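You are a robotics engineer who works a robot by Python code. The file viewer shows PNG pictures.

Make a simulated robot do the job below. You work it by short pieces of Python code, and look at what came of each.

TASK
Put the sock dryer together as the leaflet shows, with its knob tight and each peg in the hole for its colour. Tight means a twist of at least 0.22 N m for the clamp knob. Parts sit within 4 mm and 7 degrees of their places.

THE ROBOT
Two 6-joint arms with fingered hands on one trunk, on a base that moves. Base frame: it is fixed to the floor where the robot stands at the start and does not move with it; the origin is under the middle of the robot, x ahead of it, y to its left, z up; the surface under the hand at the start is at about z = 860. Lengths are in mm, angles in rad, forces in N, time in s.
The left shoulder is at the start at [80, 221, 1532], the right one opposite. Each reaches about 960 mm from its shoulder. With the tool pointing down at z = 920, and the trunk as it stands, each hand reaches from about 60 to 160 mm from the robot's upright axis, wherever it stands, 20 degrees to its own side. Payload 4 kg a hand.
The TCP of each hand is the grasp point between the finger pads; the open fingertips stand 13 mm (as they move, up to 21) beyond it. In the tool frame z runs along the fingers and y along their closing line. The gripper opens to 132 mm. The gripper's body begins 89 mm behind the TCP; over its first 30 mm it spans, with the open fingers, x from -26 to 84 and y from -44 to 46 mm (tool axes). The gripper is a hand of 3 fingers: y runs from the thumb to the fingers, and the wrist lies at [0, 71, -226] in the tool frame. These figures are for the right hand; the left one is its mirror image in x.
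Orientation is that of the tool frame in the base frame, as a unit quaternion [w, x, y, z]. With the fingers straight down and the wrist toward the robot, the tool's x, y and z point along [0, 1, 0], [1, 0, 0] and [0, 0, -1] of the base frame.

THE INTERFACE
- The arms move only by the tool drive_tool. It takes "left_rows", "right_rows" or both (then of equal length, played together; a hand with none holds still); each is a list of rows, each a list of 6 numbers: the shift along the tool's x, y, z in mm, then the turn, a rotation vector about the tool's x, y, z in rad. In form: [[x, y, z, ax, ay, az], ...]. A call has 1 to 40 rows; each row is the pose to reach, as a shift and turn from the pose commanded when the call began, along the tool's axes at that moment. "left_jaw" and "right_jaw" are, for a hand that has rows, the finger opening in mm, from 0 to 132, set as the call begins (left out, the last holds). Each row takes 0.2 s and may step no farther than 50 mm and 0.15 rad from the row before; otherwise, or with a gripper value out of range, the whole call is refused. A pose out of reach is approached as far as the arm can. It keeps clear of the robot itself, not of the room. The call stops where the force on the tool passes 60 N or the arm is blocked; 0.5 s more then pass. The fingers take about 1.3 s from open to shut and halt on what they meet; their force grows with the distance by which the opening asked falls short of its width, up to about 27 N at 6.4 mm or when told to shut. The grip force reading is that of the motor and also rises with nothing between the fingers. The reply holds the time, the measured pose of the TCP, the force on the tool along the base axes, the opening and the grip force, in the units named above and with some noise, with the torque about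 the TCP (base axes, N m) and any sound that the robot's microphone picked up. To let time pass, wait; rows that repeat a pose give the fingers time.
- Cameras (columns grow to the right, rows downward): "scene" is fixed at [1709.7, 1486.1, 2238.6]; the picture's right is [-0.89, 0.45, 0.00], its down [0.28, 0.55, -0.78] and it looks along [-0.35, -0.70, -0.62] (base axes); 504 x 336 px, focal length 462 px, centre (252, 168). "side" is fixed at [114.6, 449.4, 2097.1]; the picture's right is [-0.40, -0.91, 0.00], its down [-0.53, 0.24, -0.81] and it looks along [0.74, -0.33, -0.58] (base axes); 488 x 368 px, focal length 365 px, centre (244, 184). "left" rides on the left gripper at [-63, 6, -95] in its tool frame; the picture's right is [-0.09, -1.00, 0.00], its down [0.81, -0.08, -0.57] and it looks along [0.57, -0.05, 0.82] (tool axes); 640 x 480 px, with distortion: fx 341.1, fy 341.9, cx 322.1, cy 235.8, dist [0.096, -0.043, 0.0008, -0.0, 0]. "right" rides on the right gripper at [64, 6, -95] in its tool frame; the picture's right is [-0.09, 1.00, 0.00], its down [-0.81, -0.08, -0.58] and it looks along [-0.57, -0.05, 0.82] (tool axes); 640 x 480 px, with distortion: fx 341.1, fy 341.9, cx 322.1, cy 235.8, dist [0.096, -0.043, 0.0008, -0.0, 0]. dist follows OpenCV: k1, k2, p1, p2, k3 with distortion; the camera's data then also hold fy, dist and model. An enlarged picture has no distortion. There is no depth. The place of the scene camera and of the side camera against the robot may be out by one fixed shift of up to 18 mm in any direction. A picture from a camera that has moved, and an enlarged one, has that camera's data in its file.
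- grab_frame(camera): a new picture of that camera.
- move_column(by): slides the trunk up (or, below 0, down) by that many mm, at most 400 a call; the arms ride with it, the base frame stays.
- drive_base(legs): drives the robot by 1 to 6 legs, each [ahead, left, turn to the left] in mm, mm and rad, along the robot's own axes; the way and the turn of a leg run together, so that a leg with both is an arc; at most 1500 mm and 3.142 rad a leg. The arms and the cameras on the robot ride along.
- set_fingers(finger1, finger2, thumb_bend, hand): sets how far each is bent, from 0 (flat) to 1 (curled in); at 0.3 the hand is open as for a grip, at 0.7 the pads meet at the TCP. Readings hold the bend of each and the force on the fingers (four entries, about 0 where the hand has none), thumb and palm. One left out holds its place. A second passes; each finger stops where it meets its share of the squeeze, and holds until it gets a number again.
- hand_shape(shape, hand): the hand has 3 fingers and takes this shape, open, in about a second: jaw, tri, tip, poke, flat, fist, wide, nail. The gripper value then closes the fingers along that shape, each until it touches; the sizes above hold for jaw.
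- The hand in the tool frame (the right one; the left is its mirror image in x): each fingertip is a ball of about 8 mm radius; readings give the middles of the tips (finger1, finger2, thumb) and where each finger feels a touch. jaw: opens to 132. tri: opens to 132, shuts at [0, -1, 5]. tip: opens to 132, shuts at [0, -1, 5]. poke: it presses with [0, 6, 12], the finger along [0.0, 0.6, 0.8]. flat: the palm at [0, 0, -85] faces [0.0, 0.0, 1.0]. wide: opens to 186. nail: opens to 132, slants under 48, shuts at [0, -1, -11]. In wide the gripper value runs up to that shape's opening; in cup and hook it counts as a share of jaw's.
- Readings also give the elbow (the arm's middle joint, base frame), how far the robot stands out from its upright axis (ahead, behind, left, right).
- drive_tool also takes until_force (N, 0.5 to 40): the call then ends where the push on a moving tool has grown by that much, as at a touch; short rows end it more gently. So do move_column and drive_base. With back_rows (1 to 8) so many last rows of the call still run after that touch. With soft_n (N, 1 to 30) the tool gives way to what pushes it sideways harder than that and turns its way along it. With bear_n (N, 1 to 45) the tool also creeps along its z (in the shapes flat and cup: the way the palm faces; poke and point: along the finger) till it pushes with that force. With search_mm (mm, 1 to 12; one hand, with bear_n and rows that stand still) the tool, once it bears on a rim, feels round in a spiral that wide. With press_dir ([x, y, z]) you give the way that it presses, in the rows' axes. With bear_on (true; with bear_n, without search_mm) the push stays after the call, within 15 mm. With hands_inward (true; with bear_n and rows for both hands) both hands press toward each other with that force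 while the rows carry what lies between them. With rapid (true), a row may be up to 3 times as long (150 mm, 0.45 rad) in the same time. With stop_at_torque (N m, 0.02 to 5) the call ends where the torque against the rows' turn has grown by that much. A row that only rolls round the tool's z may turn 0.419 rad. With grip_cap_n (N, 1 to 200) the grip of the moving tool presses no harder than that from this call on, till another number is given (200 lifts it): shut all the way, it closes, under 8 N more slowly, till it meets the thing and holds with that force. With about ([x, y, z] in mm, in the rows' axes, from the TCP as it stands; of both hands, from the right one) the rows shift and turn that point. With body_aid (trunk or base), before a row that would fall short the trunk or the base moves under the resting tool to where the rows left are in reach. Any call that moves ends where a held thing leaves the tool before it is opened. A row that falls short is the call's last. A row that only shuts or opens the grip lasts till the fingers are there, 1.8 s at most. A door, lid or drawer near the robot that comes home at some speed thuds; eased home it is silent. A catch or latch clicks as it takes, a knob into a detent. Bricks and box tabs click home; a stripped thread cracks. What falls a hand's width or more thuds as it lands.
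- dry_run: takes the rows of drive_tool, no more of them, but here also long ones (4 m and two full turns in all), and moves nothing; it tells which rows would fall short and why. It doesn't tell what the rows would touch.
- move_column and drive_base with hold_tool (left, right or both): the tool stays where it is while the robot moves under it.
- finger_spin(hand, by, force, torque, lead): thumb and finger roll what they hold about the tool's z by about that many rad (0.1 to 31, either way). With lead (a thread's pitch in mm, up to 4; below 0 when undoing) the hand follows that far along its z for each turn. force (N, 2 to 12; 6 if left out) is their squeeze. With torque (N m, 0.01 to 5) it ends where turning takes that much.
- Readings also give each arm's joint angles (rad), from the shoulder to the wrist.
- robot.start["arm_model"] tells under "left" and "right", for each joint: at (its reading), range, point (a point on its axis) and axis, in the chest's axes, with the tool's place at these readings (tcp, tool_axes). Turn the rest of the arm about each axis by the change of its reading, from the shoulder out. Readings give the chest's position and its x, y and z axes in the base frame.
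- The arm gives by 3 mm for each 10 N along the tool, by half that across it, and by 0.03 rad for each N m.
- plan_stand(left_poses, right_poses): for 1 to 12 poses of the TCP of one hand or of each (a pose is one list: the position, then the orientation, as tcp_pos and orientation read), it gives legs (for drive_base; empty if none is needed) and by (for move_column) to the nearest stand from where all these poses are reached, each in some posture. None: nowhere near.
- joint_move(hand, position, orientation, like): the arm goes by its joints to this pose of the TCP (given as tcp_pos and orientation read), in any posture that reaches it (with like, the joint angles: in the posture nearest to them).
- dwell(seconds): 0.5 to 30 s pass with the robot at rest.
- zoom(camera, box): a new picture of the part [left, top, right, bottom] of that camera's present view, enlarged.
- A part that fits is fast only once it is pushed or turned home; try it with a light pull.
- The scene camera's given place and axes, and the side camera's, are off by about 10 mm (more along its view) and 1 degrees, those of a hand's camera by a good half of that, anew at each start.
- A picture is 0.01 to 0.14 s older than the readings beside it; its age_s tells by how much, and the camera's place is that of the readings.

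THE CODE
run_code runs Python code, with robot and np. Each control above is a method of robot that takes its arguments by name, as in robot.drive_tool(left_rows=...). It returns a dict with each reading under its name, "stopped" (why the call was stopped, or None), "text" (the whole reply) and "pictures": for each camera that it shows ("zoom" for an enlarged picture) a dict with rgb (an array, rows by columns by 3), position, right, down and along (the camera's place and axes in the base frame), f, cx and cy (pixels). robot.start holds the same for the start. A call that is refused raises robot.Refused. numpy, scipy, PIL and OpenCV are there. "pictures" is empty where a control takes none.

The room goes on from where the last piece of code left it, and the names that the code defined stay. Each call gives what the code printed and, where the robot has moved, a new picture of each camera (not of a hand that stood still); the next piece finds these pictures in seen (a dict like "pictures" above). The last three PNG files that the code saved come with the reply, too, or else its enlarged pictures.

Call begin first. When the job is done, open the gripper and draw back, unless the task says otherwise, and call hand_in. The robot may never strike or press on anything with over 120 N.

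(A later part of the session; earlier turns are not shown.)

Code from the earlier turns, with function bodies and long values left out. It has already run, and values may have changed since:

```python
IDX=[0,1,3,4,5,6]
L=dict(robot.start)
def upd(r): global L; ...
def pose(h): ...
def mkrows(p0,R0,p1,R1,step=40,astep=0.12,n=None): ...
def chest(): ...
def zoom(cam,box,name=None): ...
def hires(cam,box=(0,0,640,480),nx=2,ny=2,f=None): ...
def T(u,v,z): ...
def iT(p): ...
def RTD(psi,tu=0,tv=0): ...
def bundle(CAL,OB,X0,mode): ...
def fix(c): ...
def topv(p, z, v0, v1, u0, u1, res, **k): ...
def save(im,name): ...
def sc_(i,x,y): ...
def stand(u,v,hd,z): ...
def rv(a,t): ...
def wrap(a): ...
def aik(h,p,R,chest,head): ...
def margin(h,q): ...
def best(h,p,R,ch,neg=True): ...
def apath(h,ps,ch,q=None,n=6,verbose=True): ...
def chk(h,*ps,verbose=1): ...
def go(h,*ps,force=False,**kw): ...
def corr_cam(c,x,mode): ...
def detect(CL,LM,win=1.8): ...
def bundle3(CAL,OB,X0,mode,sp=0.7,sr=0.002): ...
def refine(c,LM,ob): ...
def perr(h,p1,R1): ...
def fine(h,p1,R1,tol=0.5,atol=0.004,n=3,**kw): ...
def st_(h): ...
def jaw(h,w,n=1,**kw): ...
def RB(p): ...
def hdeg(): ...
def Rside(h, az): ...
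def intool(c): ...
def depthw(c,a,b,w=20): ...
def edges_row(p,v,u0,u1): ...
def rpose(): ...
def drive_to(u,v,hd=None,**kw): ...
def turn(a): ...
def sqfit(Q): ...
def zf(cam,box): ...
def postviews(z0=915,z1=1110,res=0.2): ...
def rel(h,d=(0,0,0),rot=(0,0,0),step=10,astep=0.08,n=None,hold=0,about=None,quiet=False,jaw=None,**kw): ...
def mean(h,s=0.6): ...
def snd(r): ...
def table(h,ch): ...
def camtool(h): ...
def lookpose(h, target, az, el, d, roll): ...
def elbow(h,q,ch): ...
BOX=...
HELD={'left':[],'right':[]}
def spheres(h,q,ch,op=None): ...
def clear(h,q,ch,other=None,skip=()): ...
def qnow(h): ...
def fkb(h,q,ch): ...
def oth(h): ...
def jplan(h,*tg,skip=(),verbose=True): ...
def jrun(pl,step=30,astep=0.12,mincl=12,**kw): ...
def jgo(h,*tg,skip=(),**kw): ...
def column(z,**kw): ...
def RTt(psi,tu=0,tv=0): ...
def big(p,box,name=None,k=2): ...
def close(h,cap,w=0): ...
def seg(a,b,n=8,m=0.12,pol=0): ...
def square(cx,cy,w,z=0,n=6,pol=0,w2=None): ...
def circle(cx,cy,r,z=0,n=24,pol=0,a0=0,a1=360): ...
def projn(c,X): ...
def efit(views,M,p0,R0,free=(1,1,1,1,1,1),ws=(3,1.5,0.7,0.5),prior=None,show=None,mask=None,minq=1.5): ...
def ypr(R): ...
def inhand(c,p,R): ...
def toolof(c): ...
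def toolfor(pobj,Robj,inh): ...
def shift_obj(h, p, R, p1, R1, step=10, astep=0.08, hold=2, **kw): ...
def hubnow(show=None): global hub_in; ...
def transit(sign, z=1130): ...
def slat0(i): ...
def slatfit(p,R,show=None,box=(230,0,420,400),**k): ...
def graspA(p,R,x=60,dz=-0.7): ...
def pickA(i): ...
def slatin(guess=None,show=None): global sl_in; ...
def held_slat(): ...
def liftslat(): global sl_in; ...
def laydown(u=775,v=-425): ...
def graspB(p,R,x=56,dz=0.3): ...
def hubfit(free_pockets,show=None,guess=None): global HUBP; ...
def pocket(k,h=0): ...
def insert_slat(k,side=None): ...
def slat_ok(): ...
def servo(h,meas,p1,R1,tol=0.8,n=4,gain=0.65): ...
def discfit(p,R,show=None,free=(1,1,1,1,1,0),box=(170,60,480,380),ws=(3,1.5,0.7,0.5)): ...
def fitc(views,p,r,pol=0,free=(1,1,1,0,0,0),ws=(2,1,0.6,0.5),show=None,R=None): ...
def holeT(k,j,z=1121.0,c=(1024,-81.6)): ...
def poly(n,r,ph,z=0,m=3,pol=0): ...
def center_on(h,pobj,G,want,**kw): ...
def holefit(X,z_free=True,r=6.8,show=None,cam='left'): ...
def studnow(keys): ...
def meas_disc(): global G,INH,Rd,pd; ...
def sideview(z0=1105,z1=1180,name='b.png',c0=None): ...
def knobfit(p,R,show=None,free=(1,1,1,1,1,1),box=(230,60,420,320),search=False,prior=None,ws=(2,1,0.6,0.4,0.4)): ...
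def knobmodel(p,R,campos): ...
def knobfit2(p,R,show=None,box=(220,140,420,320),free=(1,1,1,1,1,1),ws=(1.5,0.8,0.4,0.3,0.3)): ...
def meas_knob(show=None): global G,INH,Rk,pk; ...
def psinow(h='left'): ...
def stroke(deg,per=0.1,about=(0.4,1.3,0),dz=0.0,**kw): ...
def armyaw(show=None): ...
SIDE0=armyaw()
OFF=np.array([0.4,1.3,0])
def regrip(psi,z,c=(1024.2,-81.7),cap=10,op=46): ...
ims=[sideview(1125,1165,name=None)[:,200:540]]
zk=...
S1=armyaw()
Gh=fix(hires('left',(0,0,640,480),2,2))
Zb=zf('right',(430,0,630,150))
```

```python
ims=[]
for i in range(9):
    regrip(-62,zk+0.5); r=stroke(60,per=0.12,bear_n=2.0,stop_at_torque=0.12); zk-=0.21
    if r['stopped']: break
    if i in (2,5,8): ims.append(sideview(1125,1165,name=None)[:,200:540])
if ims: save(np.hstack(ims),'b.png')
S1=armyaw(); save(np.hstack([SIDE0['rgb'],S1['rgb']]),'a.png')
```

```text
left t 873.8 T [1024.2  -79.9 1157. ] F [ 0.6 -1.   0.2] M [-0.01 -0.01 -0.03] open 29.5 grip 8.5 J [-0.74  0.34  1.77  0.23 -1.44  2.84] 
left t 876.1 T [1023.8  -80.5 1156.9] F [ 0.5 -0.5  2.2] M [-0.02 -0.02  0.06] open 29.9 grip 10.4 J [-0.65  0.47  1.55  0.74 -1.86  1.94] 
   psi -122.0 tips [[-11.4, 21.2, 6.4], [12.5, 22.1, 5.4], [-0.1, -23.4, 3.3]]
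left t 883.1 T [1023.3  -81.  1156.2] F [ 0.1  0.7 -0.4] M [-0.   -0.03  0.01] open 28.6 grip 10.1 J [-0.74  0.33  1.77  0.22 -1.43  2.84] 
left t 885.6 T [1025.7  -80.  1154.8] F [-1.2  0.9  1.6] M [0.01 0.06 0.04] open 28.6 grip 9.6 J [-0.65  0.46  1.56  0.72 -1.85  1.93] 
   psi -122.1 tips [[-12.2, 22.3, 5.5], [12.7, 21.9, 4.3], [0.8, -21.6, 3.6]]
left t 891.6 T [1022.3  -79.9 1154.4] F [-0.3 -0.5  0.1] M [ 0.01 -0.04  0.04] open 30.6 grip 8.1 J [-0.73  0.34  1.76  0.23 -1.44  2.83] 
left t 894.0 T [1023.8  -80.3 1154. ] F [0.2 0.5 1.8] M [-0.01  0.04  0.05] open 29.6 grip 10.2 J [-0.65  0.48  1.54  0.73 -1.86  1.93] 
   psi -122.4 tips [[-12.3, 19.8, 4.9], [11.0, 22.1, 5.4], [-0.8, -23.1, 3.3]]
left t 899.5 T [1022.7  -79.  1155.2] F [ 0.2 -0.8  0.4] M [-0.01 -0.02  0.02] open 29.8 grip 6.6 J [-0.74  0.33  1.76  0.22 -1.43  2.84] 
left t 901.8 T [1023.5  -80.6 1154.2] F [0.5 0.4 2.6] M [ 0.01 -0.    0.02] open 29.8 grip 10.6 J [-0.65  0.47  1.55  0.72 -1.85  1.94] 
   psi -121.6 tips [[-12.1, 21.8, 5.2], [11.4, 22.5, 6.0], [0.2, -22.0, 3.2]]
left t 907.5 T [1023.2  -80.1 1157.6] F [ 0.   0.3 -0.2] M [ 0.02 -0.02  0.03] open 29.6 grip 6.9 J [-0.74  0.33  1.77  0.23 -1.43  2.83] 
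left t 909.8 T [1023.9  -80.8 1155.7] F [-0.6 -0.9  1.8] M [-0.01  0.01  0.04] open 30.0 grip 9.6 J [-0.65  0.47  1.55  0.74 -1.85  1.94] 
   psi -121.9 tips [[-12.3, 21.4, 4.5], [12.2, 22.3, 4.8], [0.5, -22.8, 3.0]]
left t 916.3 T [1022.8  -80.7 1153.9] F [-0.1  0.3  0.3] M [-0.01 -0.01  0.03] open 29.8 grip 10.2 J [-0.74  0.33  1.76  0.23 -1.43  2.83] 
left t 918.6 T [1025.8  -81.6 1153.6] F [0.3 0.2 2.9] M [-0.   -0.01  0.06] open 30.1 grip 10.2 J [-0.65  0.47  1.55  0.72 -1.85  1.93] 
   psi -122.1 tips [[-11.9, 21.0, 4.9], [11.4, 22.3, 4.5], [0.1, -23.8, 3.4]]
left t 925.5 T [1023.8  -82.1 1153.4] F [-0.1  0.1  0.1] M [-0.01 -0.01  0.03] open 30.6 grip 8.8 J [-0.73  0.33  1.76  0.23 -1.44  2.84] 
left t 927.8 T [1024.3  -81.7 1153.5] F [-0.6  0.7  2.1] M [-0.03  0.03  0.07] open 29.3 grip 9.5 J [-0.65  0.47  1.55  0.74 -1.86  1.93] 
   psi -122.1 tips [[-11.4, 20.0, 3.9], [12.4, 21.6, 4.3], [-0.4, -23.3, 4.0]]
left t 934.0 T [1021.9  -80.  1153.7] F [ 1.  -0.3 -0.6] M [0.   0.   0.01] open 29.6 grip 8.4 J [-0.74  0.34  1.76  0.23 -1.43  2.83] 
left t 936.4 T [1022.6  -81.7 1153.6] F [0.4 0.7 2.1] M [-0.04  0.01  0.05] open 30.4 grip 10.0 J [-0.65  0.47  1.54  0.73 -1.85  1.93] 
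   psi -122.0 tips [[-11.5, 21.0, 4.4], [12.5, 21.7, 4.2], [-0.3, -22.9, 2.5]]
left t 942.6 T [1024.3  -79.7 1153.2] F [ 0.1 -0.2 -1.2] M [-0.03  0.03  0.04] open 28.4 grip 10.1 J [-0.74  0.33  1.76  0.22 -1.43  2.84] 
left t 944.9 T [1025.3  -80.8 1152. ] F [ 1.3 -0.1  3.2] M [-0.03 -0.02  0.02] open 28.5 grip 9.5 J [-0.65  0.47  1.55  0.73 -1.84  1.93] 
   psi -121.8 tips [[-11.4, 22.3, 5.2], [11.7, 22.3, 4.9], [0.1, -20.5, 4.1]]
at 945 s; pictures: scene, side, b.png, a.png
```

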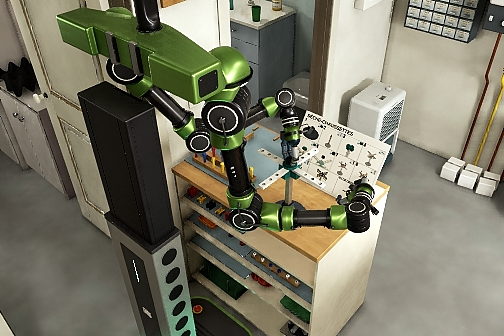

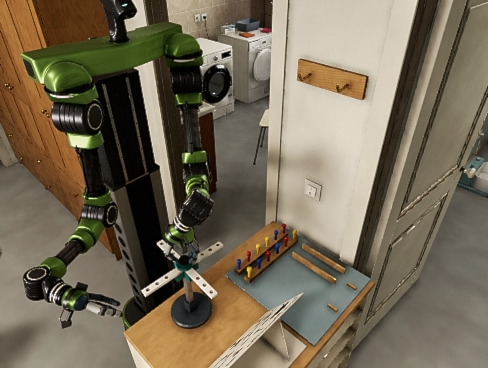

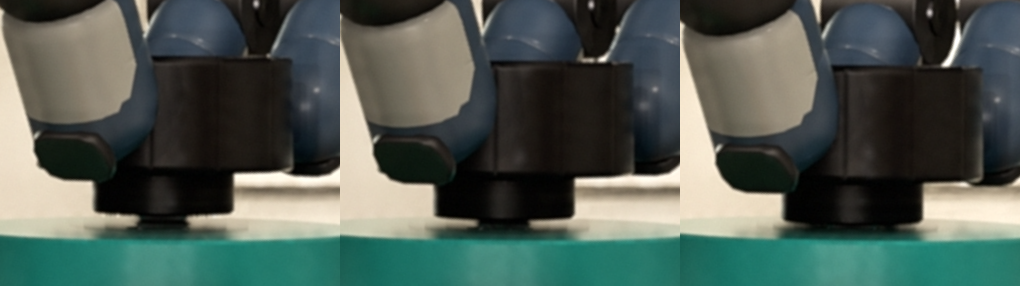

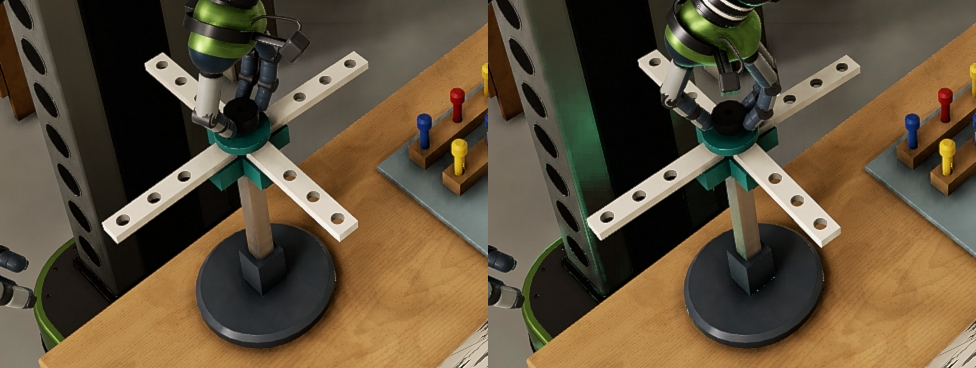

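```python
YAW=-3.7
HP={(0,0):holeT(0,0,1121),(0,2):holeT(0,2,1117)}
def yawnow():
    o=[]
    for k in HP:
        pp,q,_=holefit(HP[k]); 
        if q['inl']>=12: HP[k]=pp
        o.append(iT(HP[k]))
    d=o[1]-o[0]; return round(np.degrees(np.arctan2(d[1],d[0])),2), o[1].round(1)
def mz(n=5):
    m=[];f=[]
    for i in range(n):
        r=upd(robot.drive_tool(left_rows=[[0]*6])) if False else upd(robot.dwell(seconds=0.5)); m.append(r['left_ft_torque'][2]); f.append(r['left_mean force'])
    return round(float(np.mean(m)),3),iT(np.mean(f,0)).round(1),np.round(m,2)
print(yawnow())
done=False
for i in range(4):
    regrip(-62,zk+0.7,cap=14); print('rest',mz(3)); zk-=0.21
    for j in range(3):
        r=stroke(20,per=0.06,bear_n=2.0,stop_at_torque=0.12); m=mz(3); print('   torque',m,'yaw',yawnow())
        if r['stopped'] or m[0]>0.12: done=True; break
    if done: break
sideview(1095,1165); S1=armyaw(); save(np.hstack([SIDE0['rgb'],S1['rgb']]),'a.png')
```

```text
(np.float64(-4.17), array([1175.7,  -92.9, 1116.2]))
left t 950.6 T [1024.   -81.2 1154. ] F [-0.   0.4  0. ] M [ 0.01 -0.   -0.02] open 28.9 grip 13.7 J [-0.74  0.33  1.77  0.22 -1.43  2.83] 
rest (0.013, array([ 0.3, -0.1, -0.1]), array([0.01, 0.03, 0.  ]))
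left t 953.9 T [1023.4  -81.1 1154.3] F [0.1 0.4 2.9] M [-0.02 -0.    0.03] open 28.9 grip 14.2 J [-0.7   0.36  1.72  0.44 -1.53  2.51] 
   psi -82.0 tips [[-12.0, 20.9, 5.3], [11.5, 21.9, 4.7], [0.4, -21.8, 3.4]]
   torque (0.03, array([-0.1,  0.1,  2.4]), array([0.05, 0.01, 0.03])) yaw (np.float64(-3.96), array([1180.5,  -92.8, 1113.2]))
left t 957.1 T [1023.9  -80.8 1154.2] F [-0.4  0.1  2.6] M [-0.01  0.04  0.07] open 28.9 grip 14.4 J [-0.67  0.41  1.64  0.62 -1.68  2.21] 
   psi -102.0 tips [[-12.0, 20.9, 5.3], [11.5, 21.9, 4.7], [0.4, -21.8, 3.4]]
   torque (0.043, array([-0.3, -0. ,  2. ]), array([0.05, 0.05, 0.03])) yaw (np.float64(-4.41), array([1180.1,  -92.9, 1113. ]))
left t 960.3 T [1024.9  -79.9 1153.6] F [1.7 0.4 1.5] M [-0.01  0.02  0.04] open 28.9 grip 13.8 J [-0.65  0.47  1.55  0.72 -1.85  1.93] 
   psi -122.0 tips [[-12.0, 20.9, 5.3], [11.5, 21.9, 4.7], [0.4, -21.8, 3.4]]
   torque (0.02, array([0.1, 0.5, 2.6]), array([0.01, 0.03, 0.02])) yaw (np.float64(-4.77), array([1177.6,  -93.9, 1113.9]))
left t 967.7 T [1024.2  -80.4 1155.9] F [ 0.5 -0.5 -0.9] M [-0.01  0.03  0.03] open 30.1 grip 13.3 J [-0.74  0.33  1.77  0.22 -1.43  2.84] 
rest (0.037, array([-0.1, -0.1,  0. ]), array([0.04, 0.03, 0.04]))
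left t 970.9 T [1024.4  -80.3 1156.3] F [0.4 0.3 2.5] M [-0.06  0.01  0.01] open 29.0 grip 14.0 J [-0.7   0.36  1.72  0.45 -1.53  2.52] 
   psi -81.9 tips [[-11.8, 22.5, 5.4], [11.2, 20.8, 5.4], [-0.4, -23.2, 2.6]]
   torque (0.023, array([ 0.3, -0.4,  2.5]), array([0.02, 0.05, 0.  ])) yaw (np.float64(-4.0), array([1179.5,  -91.6, 1114.2]))
left t 974.2 T [1025.1  -80.  1156.2] F [-0.8  1.   2.5] M [-0.02  0.01  0.03] open 28.9 grip 13.9 J [-0.67  0.41  1.65  0.62 -1.68  2.22] 
   psi -101.9 tips [[-11.8, 22.5, 5.4], [11.2, 20.8, 5.4], [-0.4, -23.2, 2.6]]
   torque (0.047, array([-0. , -0.6,  2.4]), array([0.04, 0.05, 0.05])) yaw (np.float64(-4.19), array([1180.7,  -92.7, 1112.5]))
left t 977.4 T [1026.1  -80.9 1155.7] F [0.6 0.4 3. ] M [-0.    0.02  0.01] open 28.9 grip 13.8 J [-0.65  0.47  1.56  0.73 -1.85  1.94] 
   psi -122.0 tips [[-11.8, 22.5, 5.4], [11.2, 20.8, 5.4], [-0.4, -23.2, 2.6]]
   torque (0.007, array([-0.3, -0.2,  2.5]), array([ 0.01, -0.01,  0.02])) yaw (np.float64(-4.76), array([1178.8,  -93.6, 1113.7]))
left t 985.5 T [1022.1  -81.  1154. ] F [ 0.3 -0.3  0.2] M [-0.04 -0.02  0.04] open 29.0 grip 12.4 J [-0.74  0.33  1.76  0.23 -1.43  2.84] 
rest (0.007, array([ 0.3, -0.4,  0.2]), array([-0.01,  0.03,  0.  ]))
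left t 988.9 T [1023.7  -79.7 1152.6] F [-0.  -0.3  2.5] M [ 0.02 -0.01  0.06] open 29.5 grip 14.5 J [-0.7   0.36  1.71  0.45 -1.53  2.5 ] 
   psi -82.3 tips [[-12.2, 20.3, 5.0], [12.4, 21.7, 4.1], [-0.3, -23.3, 3.1]]
   torque (0.017, array([-0.1, -0.4,  2.5]), array([0.02, 0.03, 0.  ])) yaw (np.float64(-3.87), array([1176.4,  -90. , 1115.5]))
left t 992.1 T [1024.1  -79.4 1152.7] F [ 0.  -1.8 -0.2] M [ 0.01 -0.01  0.01] open 29.4 grip 13.5 J [-0.67  0.41  1.64  0.62 -1.67  2.21] 
   psi -101.9 tips [[-12.2, 20.3, 5.0], [11.2, 21.0, 4.8], [-0.3, -23.3, 3.1]]
   torque (0.047, array([ 0.3, -0.7, -0. ]), array([0.02, 0.04, 0.08])) yaw (np.float64(-3.98), array([1180.3,  -90.7, 1113.2]))
left t 995.5 T [1025.   -79.8 1152.9] F [-0.1  0.3  2.9] M [-0.02 -0.02 -0.01] open 29.4 grip 14.0 J [-0.65  0.47  1.55  0.72 -1.85  1.93] 
   psi -121.9 tips [[-12.2, 20.3, 5.0], [11.2, 21.0, 4.8], [-0.3, -23.3, 3.1]]
   torque (0.037, array([-0.1,  0.2,  2.3]), array([0.03, 0.03, 0.05])) yaw (np.float64(-4.75), array([1178.5,  -93.4, 1114. ]))
left t 1002.8 T [1022.4  -80.7 1153.9] F [ 0.5  1.6 -0.2] M [-0.01 -0.02  0.06] open 28.7 grip 12.6 J [-0.74  0.34  1.76  0.23 -1.43  2.84] 
rest (0.033, array([-0.1,  0.7,  0. ]), array([0.05, 0.02, 0.03]))
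left t 1006.0 T [1022.9  -81.1 1153.1] F [0.4 0.1 2.3] M [-0.01  0.02  0.03] open 28.6 grip 13.7 J [-0.69  0.36  1.71  0.45 -1.53  2.5 ] 
   psi -82.2 tips [[-12.3, 21.7, 5.1], [12.1, 22.6, 5.0], [0.0, -21.4, 3.9]]
   torque (0.023, array([0. , 0.4, 2.2]), array([0.01, 0.03, 0.03])) yaw (np.float64(-3.4), array([1179.8,  -91.6, 1112.4]))
left t 1009.2 T [1023.1  -80.  1152.9] F [ 0.3 -0.   0.1] M [0.   0.   0.06] open 28.7 grip 14.1 J [-0.66  0.41  1.64  0.62 -1.67  2.21] 
   psi -101.8 tips [[-12.3, 21.7, 5.1], [12.1, 22.6, 5.0], [-0.2, -21.5, 3.9]]
   torque (0.057, array([ 0.2,  0.5, -0. ]), array([0.03, 0.07, 0.07])) yaw (np.float64(-4.13), array([1179.8,  -93.5, 1113.1]))
left t 1012.5 T [1023.4  -80.1 1152.6] F [-0.1 -0.4  2.5] M [ 0.05 -0.02  0.06] open 28.7 grip 14.4 J [-0.65  0.47  1.54  0.73 -1.85  1.93] 
   psi -122.2 tips [[-12.3, 21.7, 5.1], [12.1, 22.6, 5.0], [-0.2, -21.5, 3.9]]
   torque (0.053, array([0.5, 0.5, 2.3]), array([0.06, 0.03, 0.07])) yaw (np.float64(-4.26), array([1175.7,  -93.9, 1115.2]))
at 1014 s; pictures: scene, side, b.png, a.png
```

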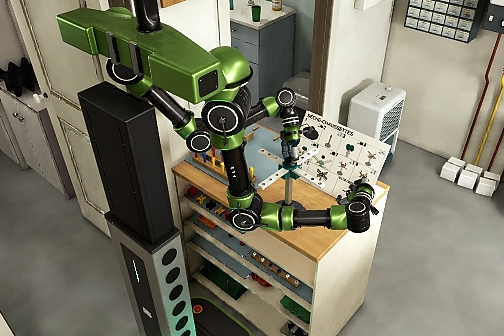

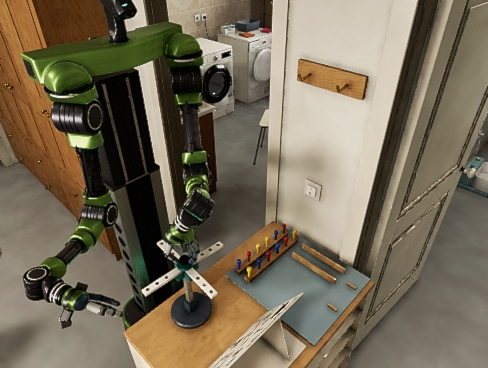

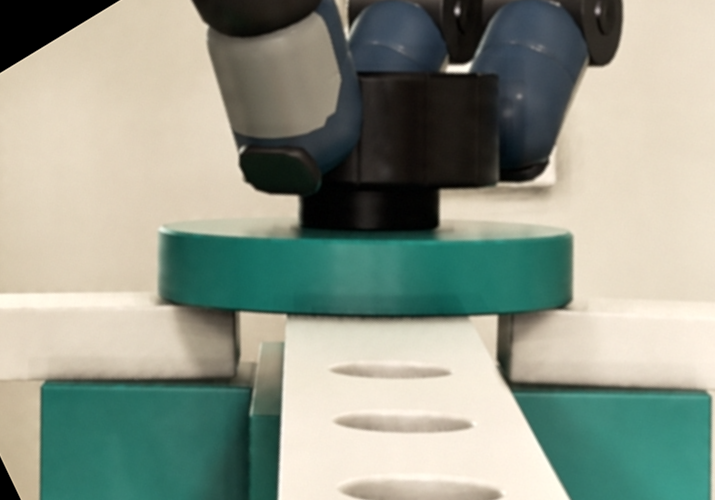

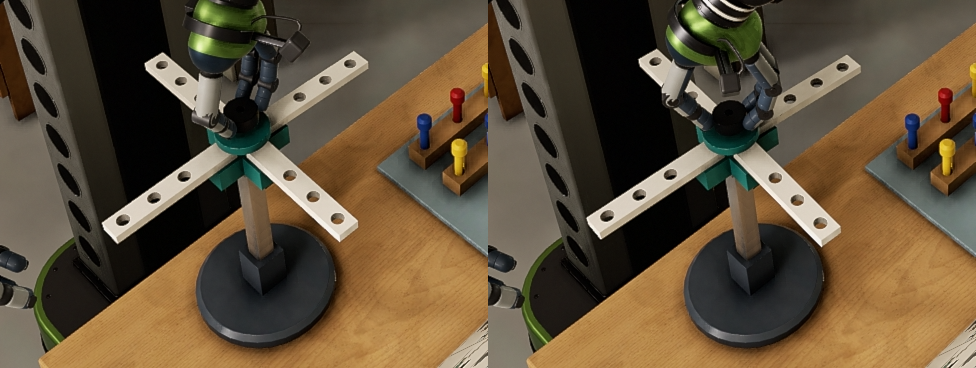

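```python
done=False
for i in range(4):
    regrip(-62,zk+0.7,cap=16); zk-=0.15
    for j in range(3):
        r=stroke(20,per=0.06,bear_n=2.0,stop_at_torque=0.10); m=mz(3); print('   torque',m,'yaw',yawnow())
        if r['stopped'] or m[0]>0.12: done=True; break
    if done: break
sideview(1095,1165); S1=armyaw(); save(np.hstack([SIDE0['rgb'],S1['rgb']]),'a.png')
```

```text
left t 1020.8 T [1022.9  -82.1 1153.8] F [0.3 0.7 0.4] M [ 0.01 -0.02  0.03] open 29.4 grip 14.7 J [-0.74  0.33  1.76  0.22 -1.43  2.84] 
left t 1022.5 T [1021.9  -80.6 1151.9] F [-0.4  0.7  4.5] M [-0.06  0.02  0.03] open 29.1 grip 16.3 J [-0.7   0.36  1.72  0.44 -1.52  2.51] 
   psi -81.7 tips [[-12.5, 22.7, 5.1], [12.0, 23.1, 5.4], [-0.5, -21.3, 3.0]]
   torque (0.053, array([0.2, 0.6, 3.8]), array([0.08, 0.03, 0.05])) yaw (np.float64(-3.35), array([1177.3,  -91.7, 1114.6]))
left t 1025.8 T [1022.   -80.4 1152.1] F [0.2 0.9 2.3] M [-0.01 -0.02  0.03] open 28.8 grip 16.3 J [-0.66  0.41  1.64  0.62 -1.67  2.22] 
   psi -101.4 tips [[-12.5, 22.7, 5.1], [12.0, 23.1, 5.4], [-0.5, -21.3, 3.0]]
   torque (0.033, array([-0.2,  0.5,  1.9]), array([0.04, 0.03, 0.03])) yaw (np.float64(-3.44), array([1177.7,  -92.1, 1114.8]))
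left t 1029.1 T [1024.4  -82.3 1151.5] F [0.5 1.3 2. ] M [-0.01 -0.05  0.03] open 29.3 grip 16.4 J [-0.65  0.47  1.55  0.73 -1.84  1.93] 
   psi -121.6 tips [[-11.8, 21.9, 4.0], [12.0, 23.1, 5.4], [-0.4, -22.3, 2.6]]
   torque (0.04, array([0. , 0.9, 2.2]), array([0.05, 0.03, 0.04])) yaw (np.float64(-3.66), array([1176.5,  -93.4, 1116. ]))
left t 1037.9 T [1022.   -80.4 1153.1] F [ 1.4 -0.  -0.2] M [-0.04 -0.05  0.01] open 28.9 grip 16.2 J [-0.74  0.33  1.76  0.22 -1.43  2.84] 
left t 1039.6 T [1024.2  -79.4 1153.5] F [ 1.5 -0.5  3.9] M [-0.08 -0.03  0.03] open 28.9 grip 16.2 J [-0.7   0.36  1.71  0.44 -1.52  2.51] 
   psi -82.1 tips [[-11.3, 21.8, 5.2], [12.0, 21.6, 5.8], [0.0, -21.4, 3.0]]
   torque (0.017, array([ 0.7, -0.2,  3.6]), array([0.  , 0.01, 0.04])) yaw (np.float64(-3.96), array([1176.7,  -91.8, 1116.7]))
left t 1042.9 T [1024.5  -79.4 1153.6] F [ 0.5 -0.   2.4] M [-0.05  0.01  0.04] open 28.9 grip 16.1 J [-0.67  0.41  1.64  0.62 -1.67  2.21] 
   psi -101.7 tips [[-11.3, 21.8, 5.2], [12.0, 21.6, 5.8], [0.1, -22.3, 3.1]]
   torque (0.027, array([0.3, 0. , 1.8]), array([0.02, 0.05, 0.01])) yaw (np.float64(-4.17), array([1174.9,  -92.3, 1118.1]))
left t 1046.2 T [1024.8  -79.5 1153.4] F [ 1.3 -0.1  2.9] M [ 0.02 -0.05  0.08] open 29.5 grip 15.9 J [-0.65  0.47  1.54  0.72 -1.84  1.93] 
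   psi -122.0 tips [[-12.0, 20.8, 3.8], [11.8, 21.5, 5.3], [0.1, -22.3, 3.1]]
   torque (0.037, array([ 0.5, -0.2,  2.4]), array([0.05, 0.  , 0.06])) yaw (np.float64(-4.32), array([1174.2,  -91.6, 1118.3]))
left t 1054.3 T [1023.4  -80.9 1152.9] F [ 0.3  0.3 -0.9] M [ 0.02 -0.01  0.01] open 29.9 grip 12.7 J [-0.74  0.33  1.77  0.23 -1.42  2.84] 
left t 1056.0 T [1023.4  -80.6 1152.4] F [-0.6 -0.1  2.4] M [-0.01 -0.06  0.05] open 29.7 grip 16.2 J [-0.69  0.36  1.72  0.45 -1.52  2.51] 
   psi -82.0 tips [[-11.9, 20.1, 4.5], [12.0, 20.9, 4.7], [-0.7, -22.9, 3.0]]
   torque (0.037, array([-0.2,  0.3,  2.6]), array([0.05, 0.02, 0.04])) yaw (np.float64(-3.98), array([1176.5,  -91.9, 1117.2]))
left t 1059.2 T [1023.8  -80.8 1152. ] F [-1.2 -0.5  1.6] M [0.01 0.01 0.02] open 29.7 grip 16.5 J [-0.66  0.4   1.65  0.61 -1.67  2.21] 
   psi -101.7 tips [[-11.9, 20.1, 4.5], [12.0, 20.9, 4.7], [-0.7, -22.9, 3.0]]
   torque (0.053, array([-0.6,  0.1,  2.6]), array([0.06, 0.06, 0.04])) yaw (np.float64(-4.05), array([1176.5,  -91.8, 1117.1]))
left t 1062.4 T [1024.1  -81.  1151.9] F [0.6 0.7 2.4] M [0.   0.01 0.03] open 29.7 grip 15.9 J [-0.65  0.46  1.55  0.73 -1.85  1.93] 
   psi -121.8 tips [[-11.9, 20.1, 4.5], [12.0, 20.9, 4.7], [-0.7, -22.9, 3.0]]
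   torque (0.023, array([0. , 0.6, 2.5]), array([0.04, 0.02, 0.01])) yaw (np.float64(-4.1), array([1175. ,  -92.9, 1118.3]))
left t 1070.3 T [1022.9  -82.1 1152.8] F [-0.6  0.6 -0.1] M [-0.03  0.02  0.08] open 30.2 grip 14.2 J [-0.74  0.33  1.76  0.23 -1.43  2.83] 
left t 1072.0 T [1021.4  -81.1 1153. ] F [-0.   1.   2.1] M [-0.06 -0.02  0.08] open 30.1 grip 16.2 J [-0.69  0.36  1.71  0.45 -1.52  2.5 ] 
   psi -82.1 tips [[-11.8, 20.7, 5.5], [11.7, 23.0, 4.9], [0.0, -22.6, 2.8]]
   torque (0.043, array([-0.1,  0.3,  2.5]), array([0.05, 0.04, 0.04])) yaw (np.float64(-4.27), array([1173.4,  -93.1, 1119.4]))
left t 1075.2 T [1022.  -81. 1153.] F [0.3 1.1 1.7] M [-0.04  0.05  0.09] open 30.1 grip 16.1 J [-0.66  0.41  1.64  0.62 -1.67  2.21] 
   psi -101.8 tips [[-11.8, 20.7, 5.5], [11.7, 23.0, 4.9], [0.0, -22.6, 2.8]]
   torque (0.05, array([0.4, 0.2, 2.2]), array([0.01, 0.08, 0.06])) yaw (np.float64(-4.56), array([1173.8,  -93.2, 1119.8]))
left t 1078.4 T [1022.3  -81.2 1153.1] F [0.6 0.4 1. ] M [ 0.01 -0.    0.07] open 30.1 grip 15.7 J [-0.65  0.47  1.55  0.73 -1.85  1.93] 
   psi -122.0 tips [[-11.8, 20.7, 5.5], [11.7, 23.0, 4.9], [0.0, -22.6, 2.8]]
   torque (0.077, array([-0.1,  0.8,  0.1]), array([0.07, 0.1 , 0.06])) yaw (np.float64(-4.53), array([1173.6,  -95. , 1119.1]))
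at 1080 s; pictures: scene, side, b.png, a.png
```

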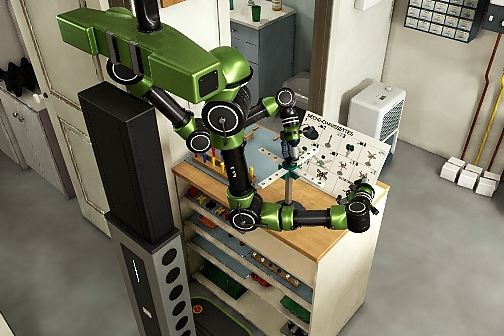

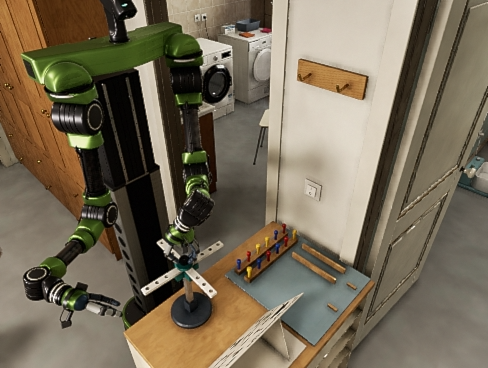

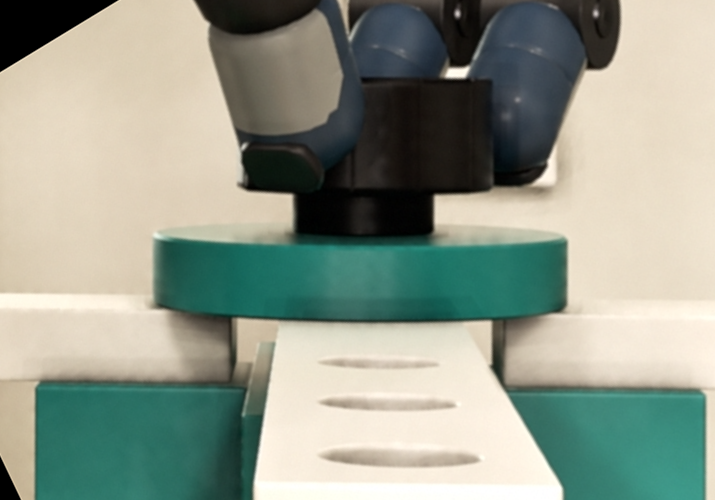

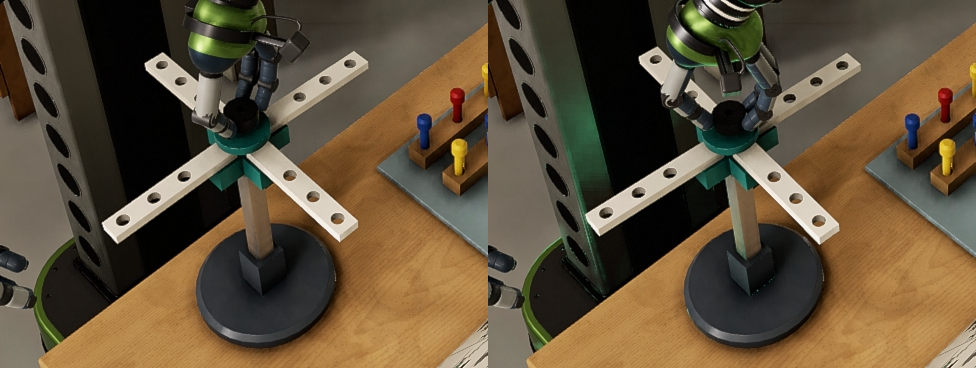

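```python
done=False; y0=-4.5
for i in range(3):
    regrip(-62,1153.0,cap=20)
    for j in range(6):
        r=stroke(10,per=0.05,stop_at_torque=0.25); m=mz(4); y=yawnow(); print('   torque',m,'yaw',y)
        if r['stopped'] or m[0]>0.3 or y[0]<y0-2.5: done=True; break
    if done: break
sideview(1095,1165); S1=armyaw(); save(np.hstack([SIDE0['rgb'],S1['rgb']]),'a.png')
```

```text
left t 1086.0 T [1023.1  -80.3 1151.7] F [-0.5  0.4 -0.3] M [-0.08 -0.    0.04] open 28.1 grip 20.4 J [-0.74  0.33  1.76  0.22 -1.43  2.83] 
left t 1087.2 T [1023.5  -80.5 1151.6] F [-0.5  1.9  0.2] M [-0.04 -0.02  0.08] open 28.1 grip 19.9 J [-0.72  0.34  1.74  0.34 -1.46  2.67] 
   psi -71.9 tips [[-12.5, 21.9, 5.4], [12.3, 22.1, 4.5], [0.6, -20.4, 2.9]]
   torque (0.073, array([ 0. ,  0.7, -0. ]), array([0.1 , 0.04, 0.1 , 0.05])) yaw (np.float64(-4.44), array([1173.6,  -93.8, 1119.6]))
left t 1090.5 T [1024.2  -79.1 1152. ] F [-0.3  0.7  0.2] M [-0.04 -0.01  0.09] open 27.7 grip 19.8 J [-0.7   0.36  1.72  0.44 -1.52  2.51] 
   psi -81.9 tips [[-12.5, 21.9, 5.4], [12.3, 22.1, 4.5], [0.6, -20.4, 2.9]]
   torque (0.077, array([-0.1,  0.8,  0.1]), array([0.08, 0.06, 0.09, 0.08])) yaw (np.float64(-4.73), array([1173.8,  -93.6, 1119.8]))
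left t 1093.8 T [1024.1  -79.  1152. ] F [1.1 0.6 0.7] M [-0.01 -0.04  0.12] open 27.6 grip 20.1 J [-0.68  0.38  1.68  0.54 -1.59  2.36] 
   psi -92.1 tips [[-12.5, 21.9, 5.4], [12.3, 22.1, 4.5], [-0.1, -20.8, 4.0]]
   torque (0.105, array([0.3, 0.4, 0.2]), array([0.15, 0.1 , 0.08, 0.09])) yaw (np.float64(-5.11), array([1172.1,  -94.5, 1120.3]))
left t 1097.2 T [1023.7  -81.3 1151.3] F [0.6 1.7 0.1] M [-0.03 -0.01  0.11] open 27.6 grip 20.2 J [-0.66  0.41  1.64  0.62 -1.67  2.21] 
   psi -101.8 tips [[-12.5, 21.9, 5.4], [12.3, 22.1, 4.5], [0.0, -22.3, 4.5]]
   torque (0.128, array([ 0.6,  0.8, -0.1]), array([0.14, 0.13, 0.12, 0.12])) yaw (np.float64(-5.21), array([1171.9,  -95.9, 1120.2]))
left t 1100.4 T [1024.2  -81.1 1151.3] F [0.7 0.7 0. ] M [-0.01  0.01  0.19] open 27.6 grip 19.8 J [-0.66  0.43  1.6   0.68 -1.75  2.07] 
   psi -111.8 tips [[-12.5, 21.9, 5.4], [12.3, 22.1, 4.5], [0.0, -22.3, 4.5]]
   torque (0.16, array([ 1.1,  0.6, -0.2]), array([0.16, 0.18, 0.15, 0.15])) yaw (np.float64(-5.63), array([1172. ,  -96.9, 1120.4]))
left t 1103.6 T [1024.7  -80.  1151. ] F [ 0.4  1.  -0.2] M [ 0.01 -0.01  0.17] open 27.6 grip 20.1 J [-0.65  0.47  1.54  0.72 -1.84  1.94] 
   psi -121.6 tips [[-12.5, 21.9, 5.4], [12.3, 22.1, 4.5], [0.0, -22.3, 4.5]]
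   torque (0.182, array([1.4, 0.4, 0.2]), array([0.18, 0.21, 0.16, 0.18])) yaw (np.float64(-6.1), array([1172.4,  -97.1, 1120. ]))
left t 1111.8 T [1023.1  -80.3 1153.5] F [ 0.1  0.9 -0.2] M [-0.02 -0.    0.1 ] open 28.9 grip 20.1 J [-0.74  0.33  1.77  0.23 -1.43  2.84] 
left t 1112.9 T [1022.8  -79.8 1153.7] F [ 1.  -0.1 -2.3] M [-0.05 -0.04  0.2 ] open 28.9 grip 20.1 J [-0.71  0.34  1.75  0.34 -1.47  2.68] 
   psi -71.4 tips [[-12.9, 21.7, 4.7], [12.1, 21.4, 5.7], [0.3, -22.4, 3.2]]
   torque (0.195, array([ 1. ,  1.1, -2.2]), array([0.19, 0.19, 0.2 , 0.2 ])) yaw (np.float64(-5.82), array([1170.9,  -96.6, 1120.6]))
left t 1116.2 T [1022.9  -80.  1153.9] F [ 1.   1.1 -0.4] M [ 0.03 -0.03  0.2 ] open 28.1 grip 20.0 J [-0.69  0.36  1.72  0.45 -1.52  2.51] 
   psi -81.7 tips [[-12.9, 21.7, 4.7], [12.1, 21.4, 5.7], [-0.1, -22.4, 4.0]]
   torque (0.18, array([ 0.9,  1.4, -0.2]), array([0.21, 0.18, 0.17, 0.16])) yaw (np.float64(-6.17), array([1172.7,  -98. , 1120. ]))
left t 1119.4 T [1023.3  -81.4 1153.8] F [1.2 0.1 0.3] M [ 0.01 -0.05  0.24] open 28.3 grip 20.5 J [-0.68  0.38  1.69  0.54 -1.59  2.36] 
   psi -91.5 tips [[-12.9, 21.7, 4.7], [12.1, 21.4, 5.7], [-0.1, -22.4, 4.0]]
   torque (0.258, array([1. , 1.2, 0.2]), array([0.26, 0.27, 0.26, 0.24])) yaw (np.float64(-7.02), array([1172.1, -100.7, 1119.9]))
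at 1121 s; pictures: scene, left, side, b.png, a.png
```

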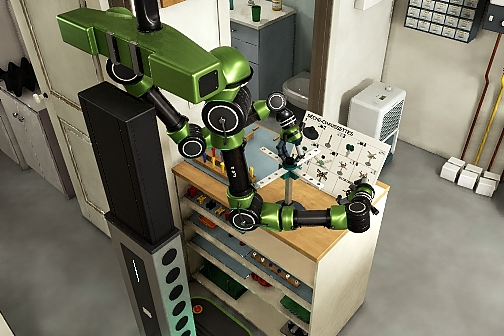

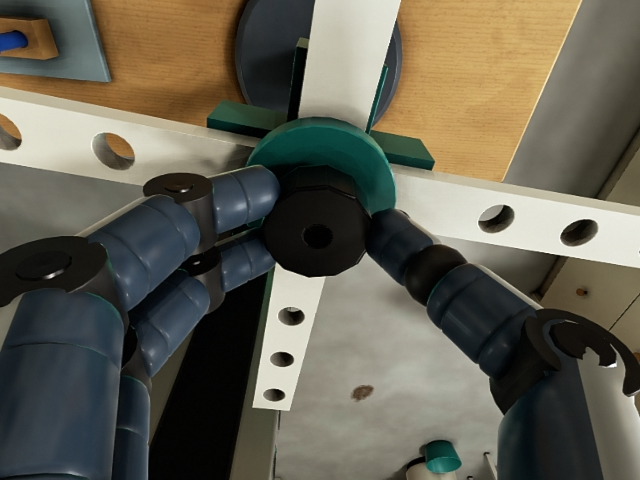

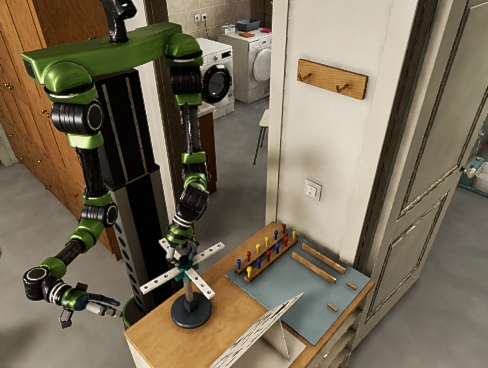

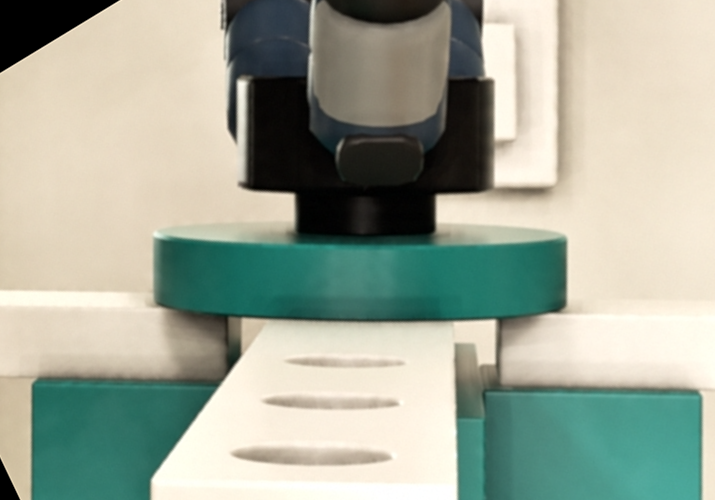

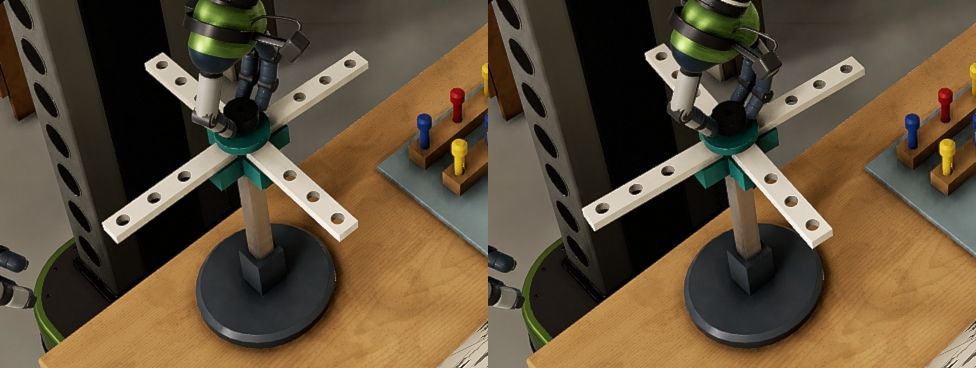

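```python
yp=-7.0
for j in range(3):
    r=stroke(10,per=0.05,stop_at_torque=0.15); m=mz(6); y=yawnow(); print('   torque',m,'yaw',y)
    if r['stopped'] or m[0]>0.34 or y[0]<yp-2.5: break
    yp=y[0]
S1=armyaw(); save(np.hstack([SIDE0['rgb'],S1['rgb']]),'a.png'); Zb2=zf('right',(430,0,630,150)); save(np.hstack([Zb['rgb'],Zb2['rgb']]),'b.png')
```

```text
left t 1122.7 T [1023.7  -81.4 1153.7] F [1.2 1.8 0.3] M [ 0.04 -0.01  0.25] open 28.0 grip 20.0 J [-0.66  0.41  1.65  0.62 -1.67  2.22] 
   psi -101.4 tips [[-12.9, 21.7, 4.7], [12.1, 21.4, 5.7], [-0.1, -22.4, 4.0]]
   torque (0.283, array([0.9, 1.6, 0. ]), array([0.32, 0.3 , 0.3 , 0.26, 0.27, 0.25])) yaw (np.float64(-7.61), array([1172.1, -102.5, 1120.1]))
left t 1126.9 T [1023.4  -81.7 1153.7] F [ 2.3  2.1 -0.2] M [ 0.03 -0.08  0.3 ] open 28.0 grip 20.1 J [-0.65  0.44  1.6   0.68 -1.76  2.08] 
   psi -111.4 tips [[-12.9, 21.7, 4.7], [12.1, 21.4, 5.7], [-0.1, -22.4, 4.0]]
   torque (0.308, array([ 1.8,  1.5, -0. ]), array([0.34, 0.32, 0.29, 0.29, 0.3 , 0.31])) yaw (np.float64(-8.04), array([1171.7, -103.4, 1120.3]))
left t 1131.2 T [1024.7  -81.1 1154. ] F [3.  0.8 0. ] M [ 0.01 -0.02  0.39] open 28.0 grip 19.5 J [-0.65  0.47  1.56  0.74 -1.85  1.94] 
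   psi -121.5 tips [[-12.9, 21.7, 4.7], [12.1, 21.4, 5.7], [-0.1, -22.4, 4.0]]
   torque (0.338, array([1.8, 1. , 0. ]), array([0.34, 0.33, 0.32, 0.35, 0.31, 0.38])) yaw (np.float64(-8.74), array([1171.4, -104.5, 1120.5]))
at 1134 s; pictures: scene, left, side, a.png, b.png
```

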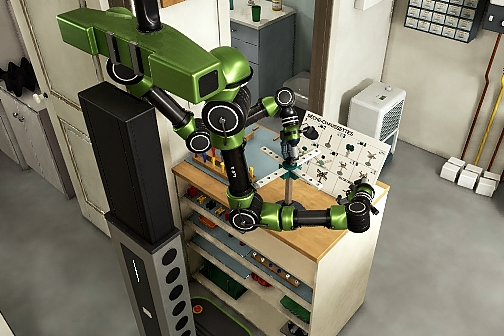

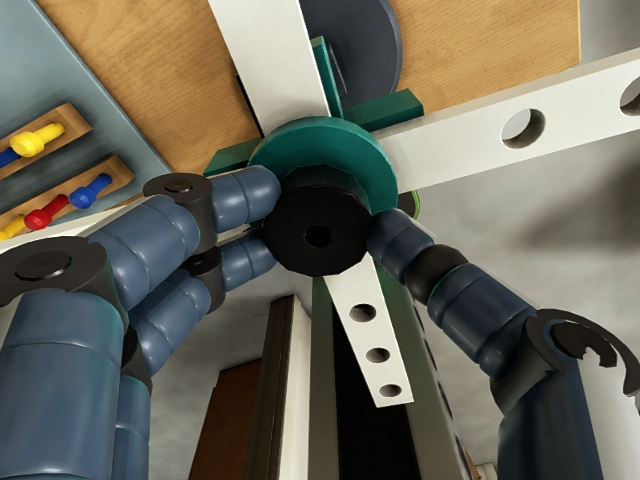

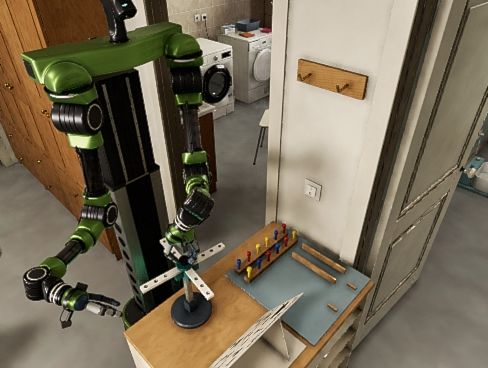

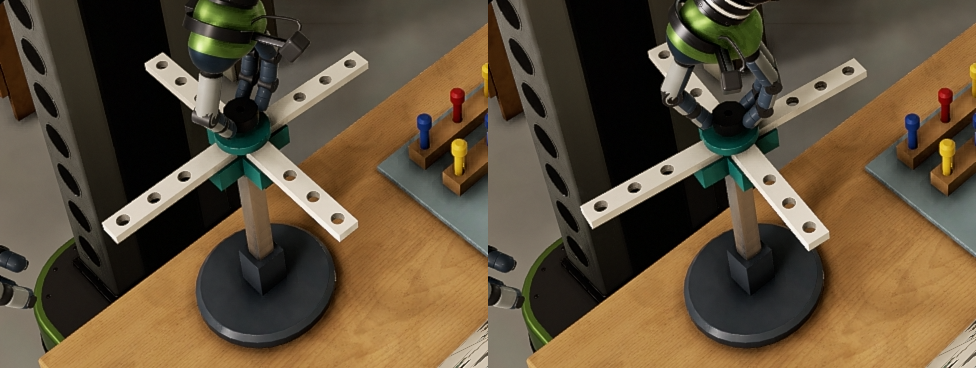

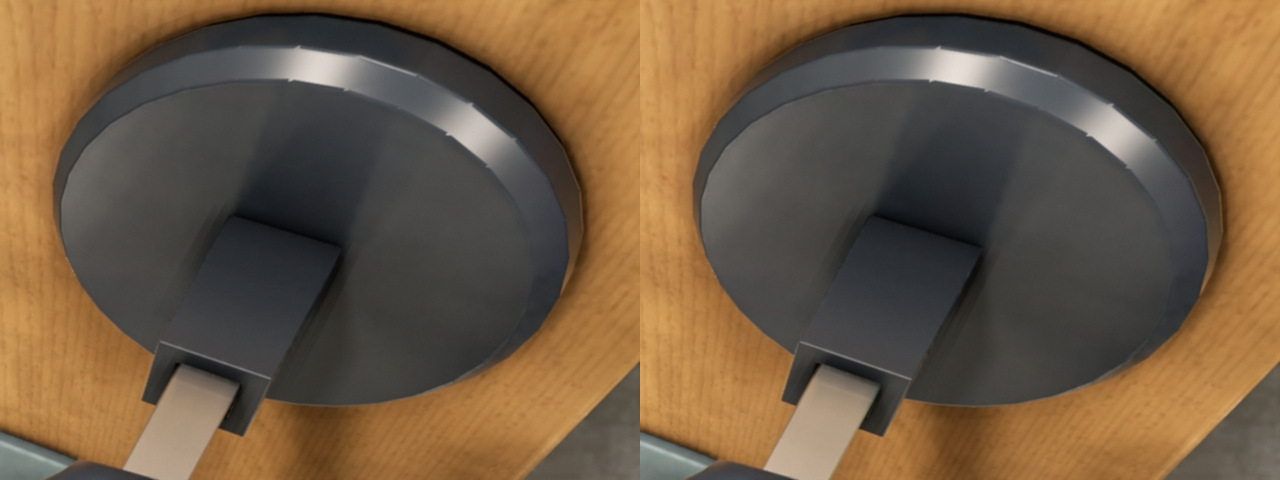

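```python
r=stroke(-2,per=0.03); print(mz(3), yawnow())
jaw('left',60,n=2); HELD['left']=[]; BOX['knob']=[1004,1044,-102,-62,1132,1156]; print(mz(6),yawnow())
rel('left',(0,0,40),step=10,hold=1)
VW=[]
for (psi,dx,z) in [(-100,35,1215),(-70,45,1235)]:
    Rr=RTD(psi); r=jgo('left',(T(1024,-82,z)+Rr[:,0]*dx,Rr),left_jaw=120)
    if r is None: break
    upd(robot.dwell(seconds=0.6))
    G=fix(hires('left',(0,0,640,360),3,2)); VW.append(G); print(G['rgb'].shape)
for i,G in enumerate(VW): save(topv(G,(1121.8,1111.8)[i],-250,90,940,1200,0.33,grid=0),f't{i}.png')
```

```text
left t 1135.0 T [1024.9  -81.2 1154. ] F [ 1.6  0.7 -0.5] M [ 0.04 -0.03  0.28] open 27.9 grip 20.5 J [-0.65  0.46  1.56  0.72 -1.83  1.96] 
   psi -119.9 tips [[-12.9, 21.7, 4.7], [12.1, 21.4, 5.7], [-0.1, -22.4, 4.0]]
(0.273, array([1.1, 1.2, 0.1]), array([0.28, 0.27, 0.27])) (np.float64(-8.76), array([1172.1, -105.1, 1120.2]))
left t 1138.6 T [1024.4  -81.2 1154.4] F [ 0.1  0.3 -1.1] M [-0.01  0.   -0.02] open 59.5 grip 0.0 J [-0.65  0.46  1.56  0.72 -1.84  1.96] 
(0.0, array([-0. , -0.2, -0.2]), array([-0.01,  0.01,  0.01, -0.01,  0.  ,  0.  ])) (np.float64(-8.29), array([1171.8, -103.1, 1119.9]))
left t 1143.0 T [1024.1  -81.5 1194.2] F [ 0.1  0.4 -0.2] M [ 0.01 -0.04 -0.05] open 59.2 grip 0.1 J [-0.65  0.51  1.61  0.74 -1.91  2.02] 
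  -> [-0.69  0.41  1.84  0.62 -1.8   2.37] clear (25.0, 'knob1') margin 0.2 zmin 1194
left t 1144.2 T [1058.5  -88.1 1212.8] F [-0.6  0.2  0.1] M [ 0.    0.   -0.03] open 119.5 grip 0.1 J [-0.7   0.4   1.86  0.61 -1.8   2.38] 
(914, 1623, 3)
  -> [-0.79  0.4   1.91  0.28 -1.66  2.83] clear (62.0, 'knob2') margin 0.17 zmin 1213
left t 1146.4 T [1066.4  -67.4 1235.1] F [-0.8 -0.1  0.1] M [ 0.04 -0.01 -0.01] open 119.5 grip 0.1 J [-0.8   0.4   1.93  0.27 -1.67  2.84] 
(914, 1623, 3)
at 1147 s; pictures: scene, left, side, t0.png, t1.png
```

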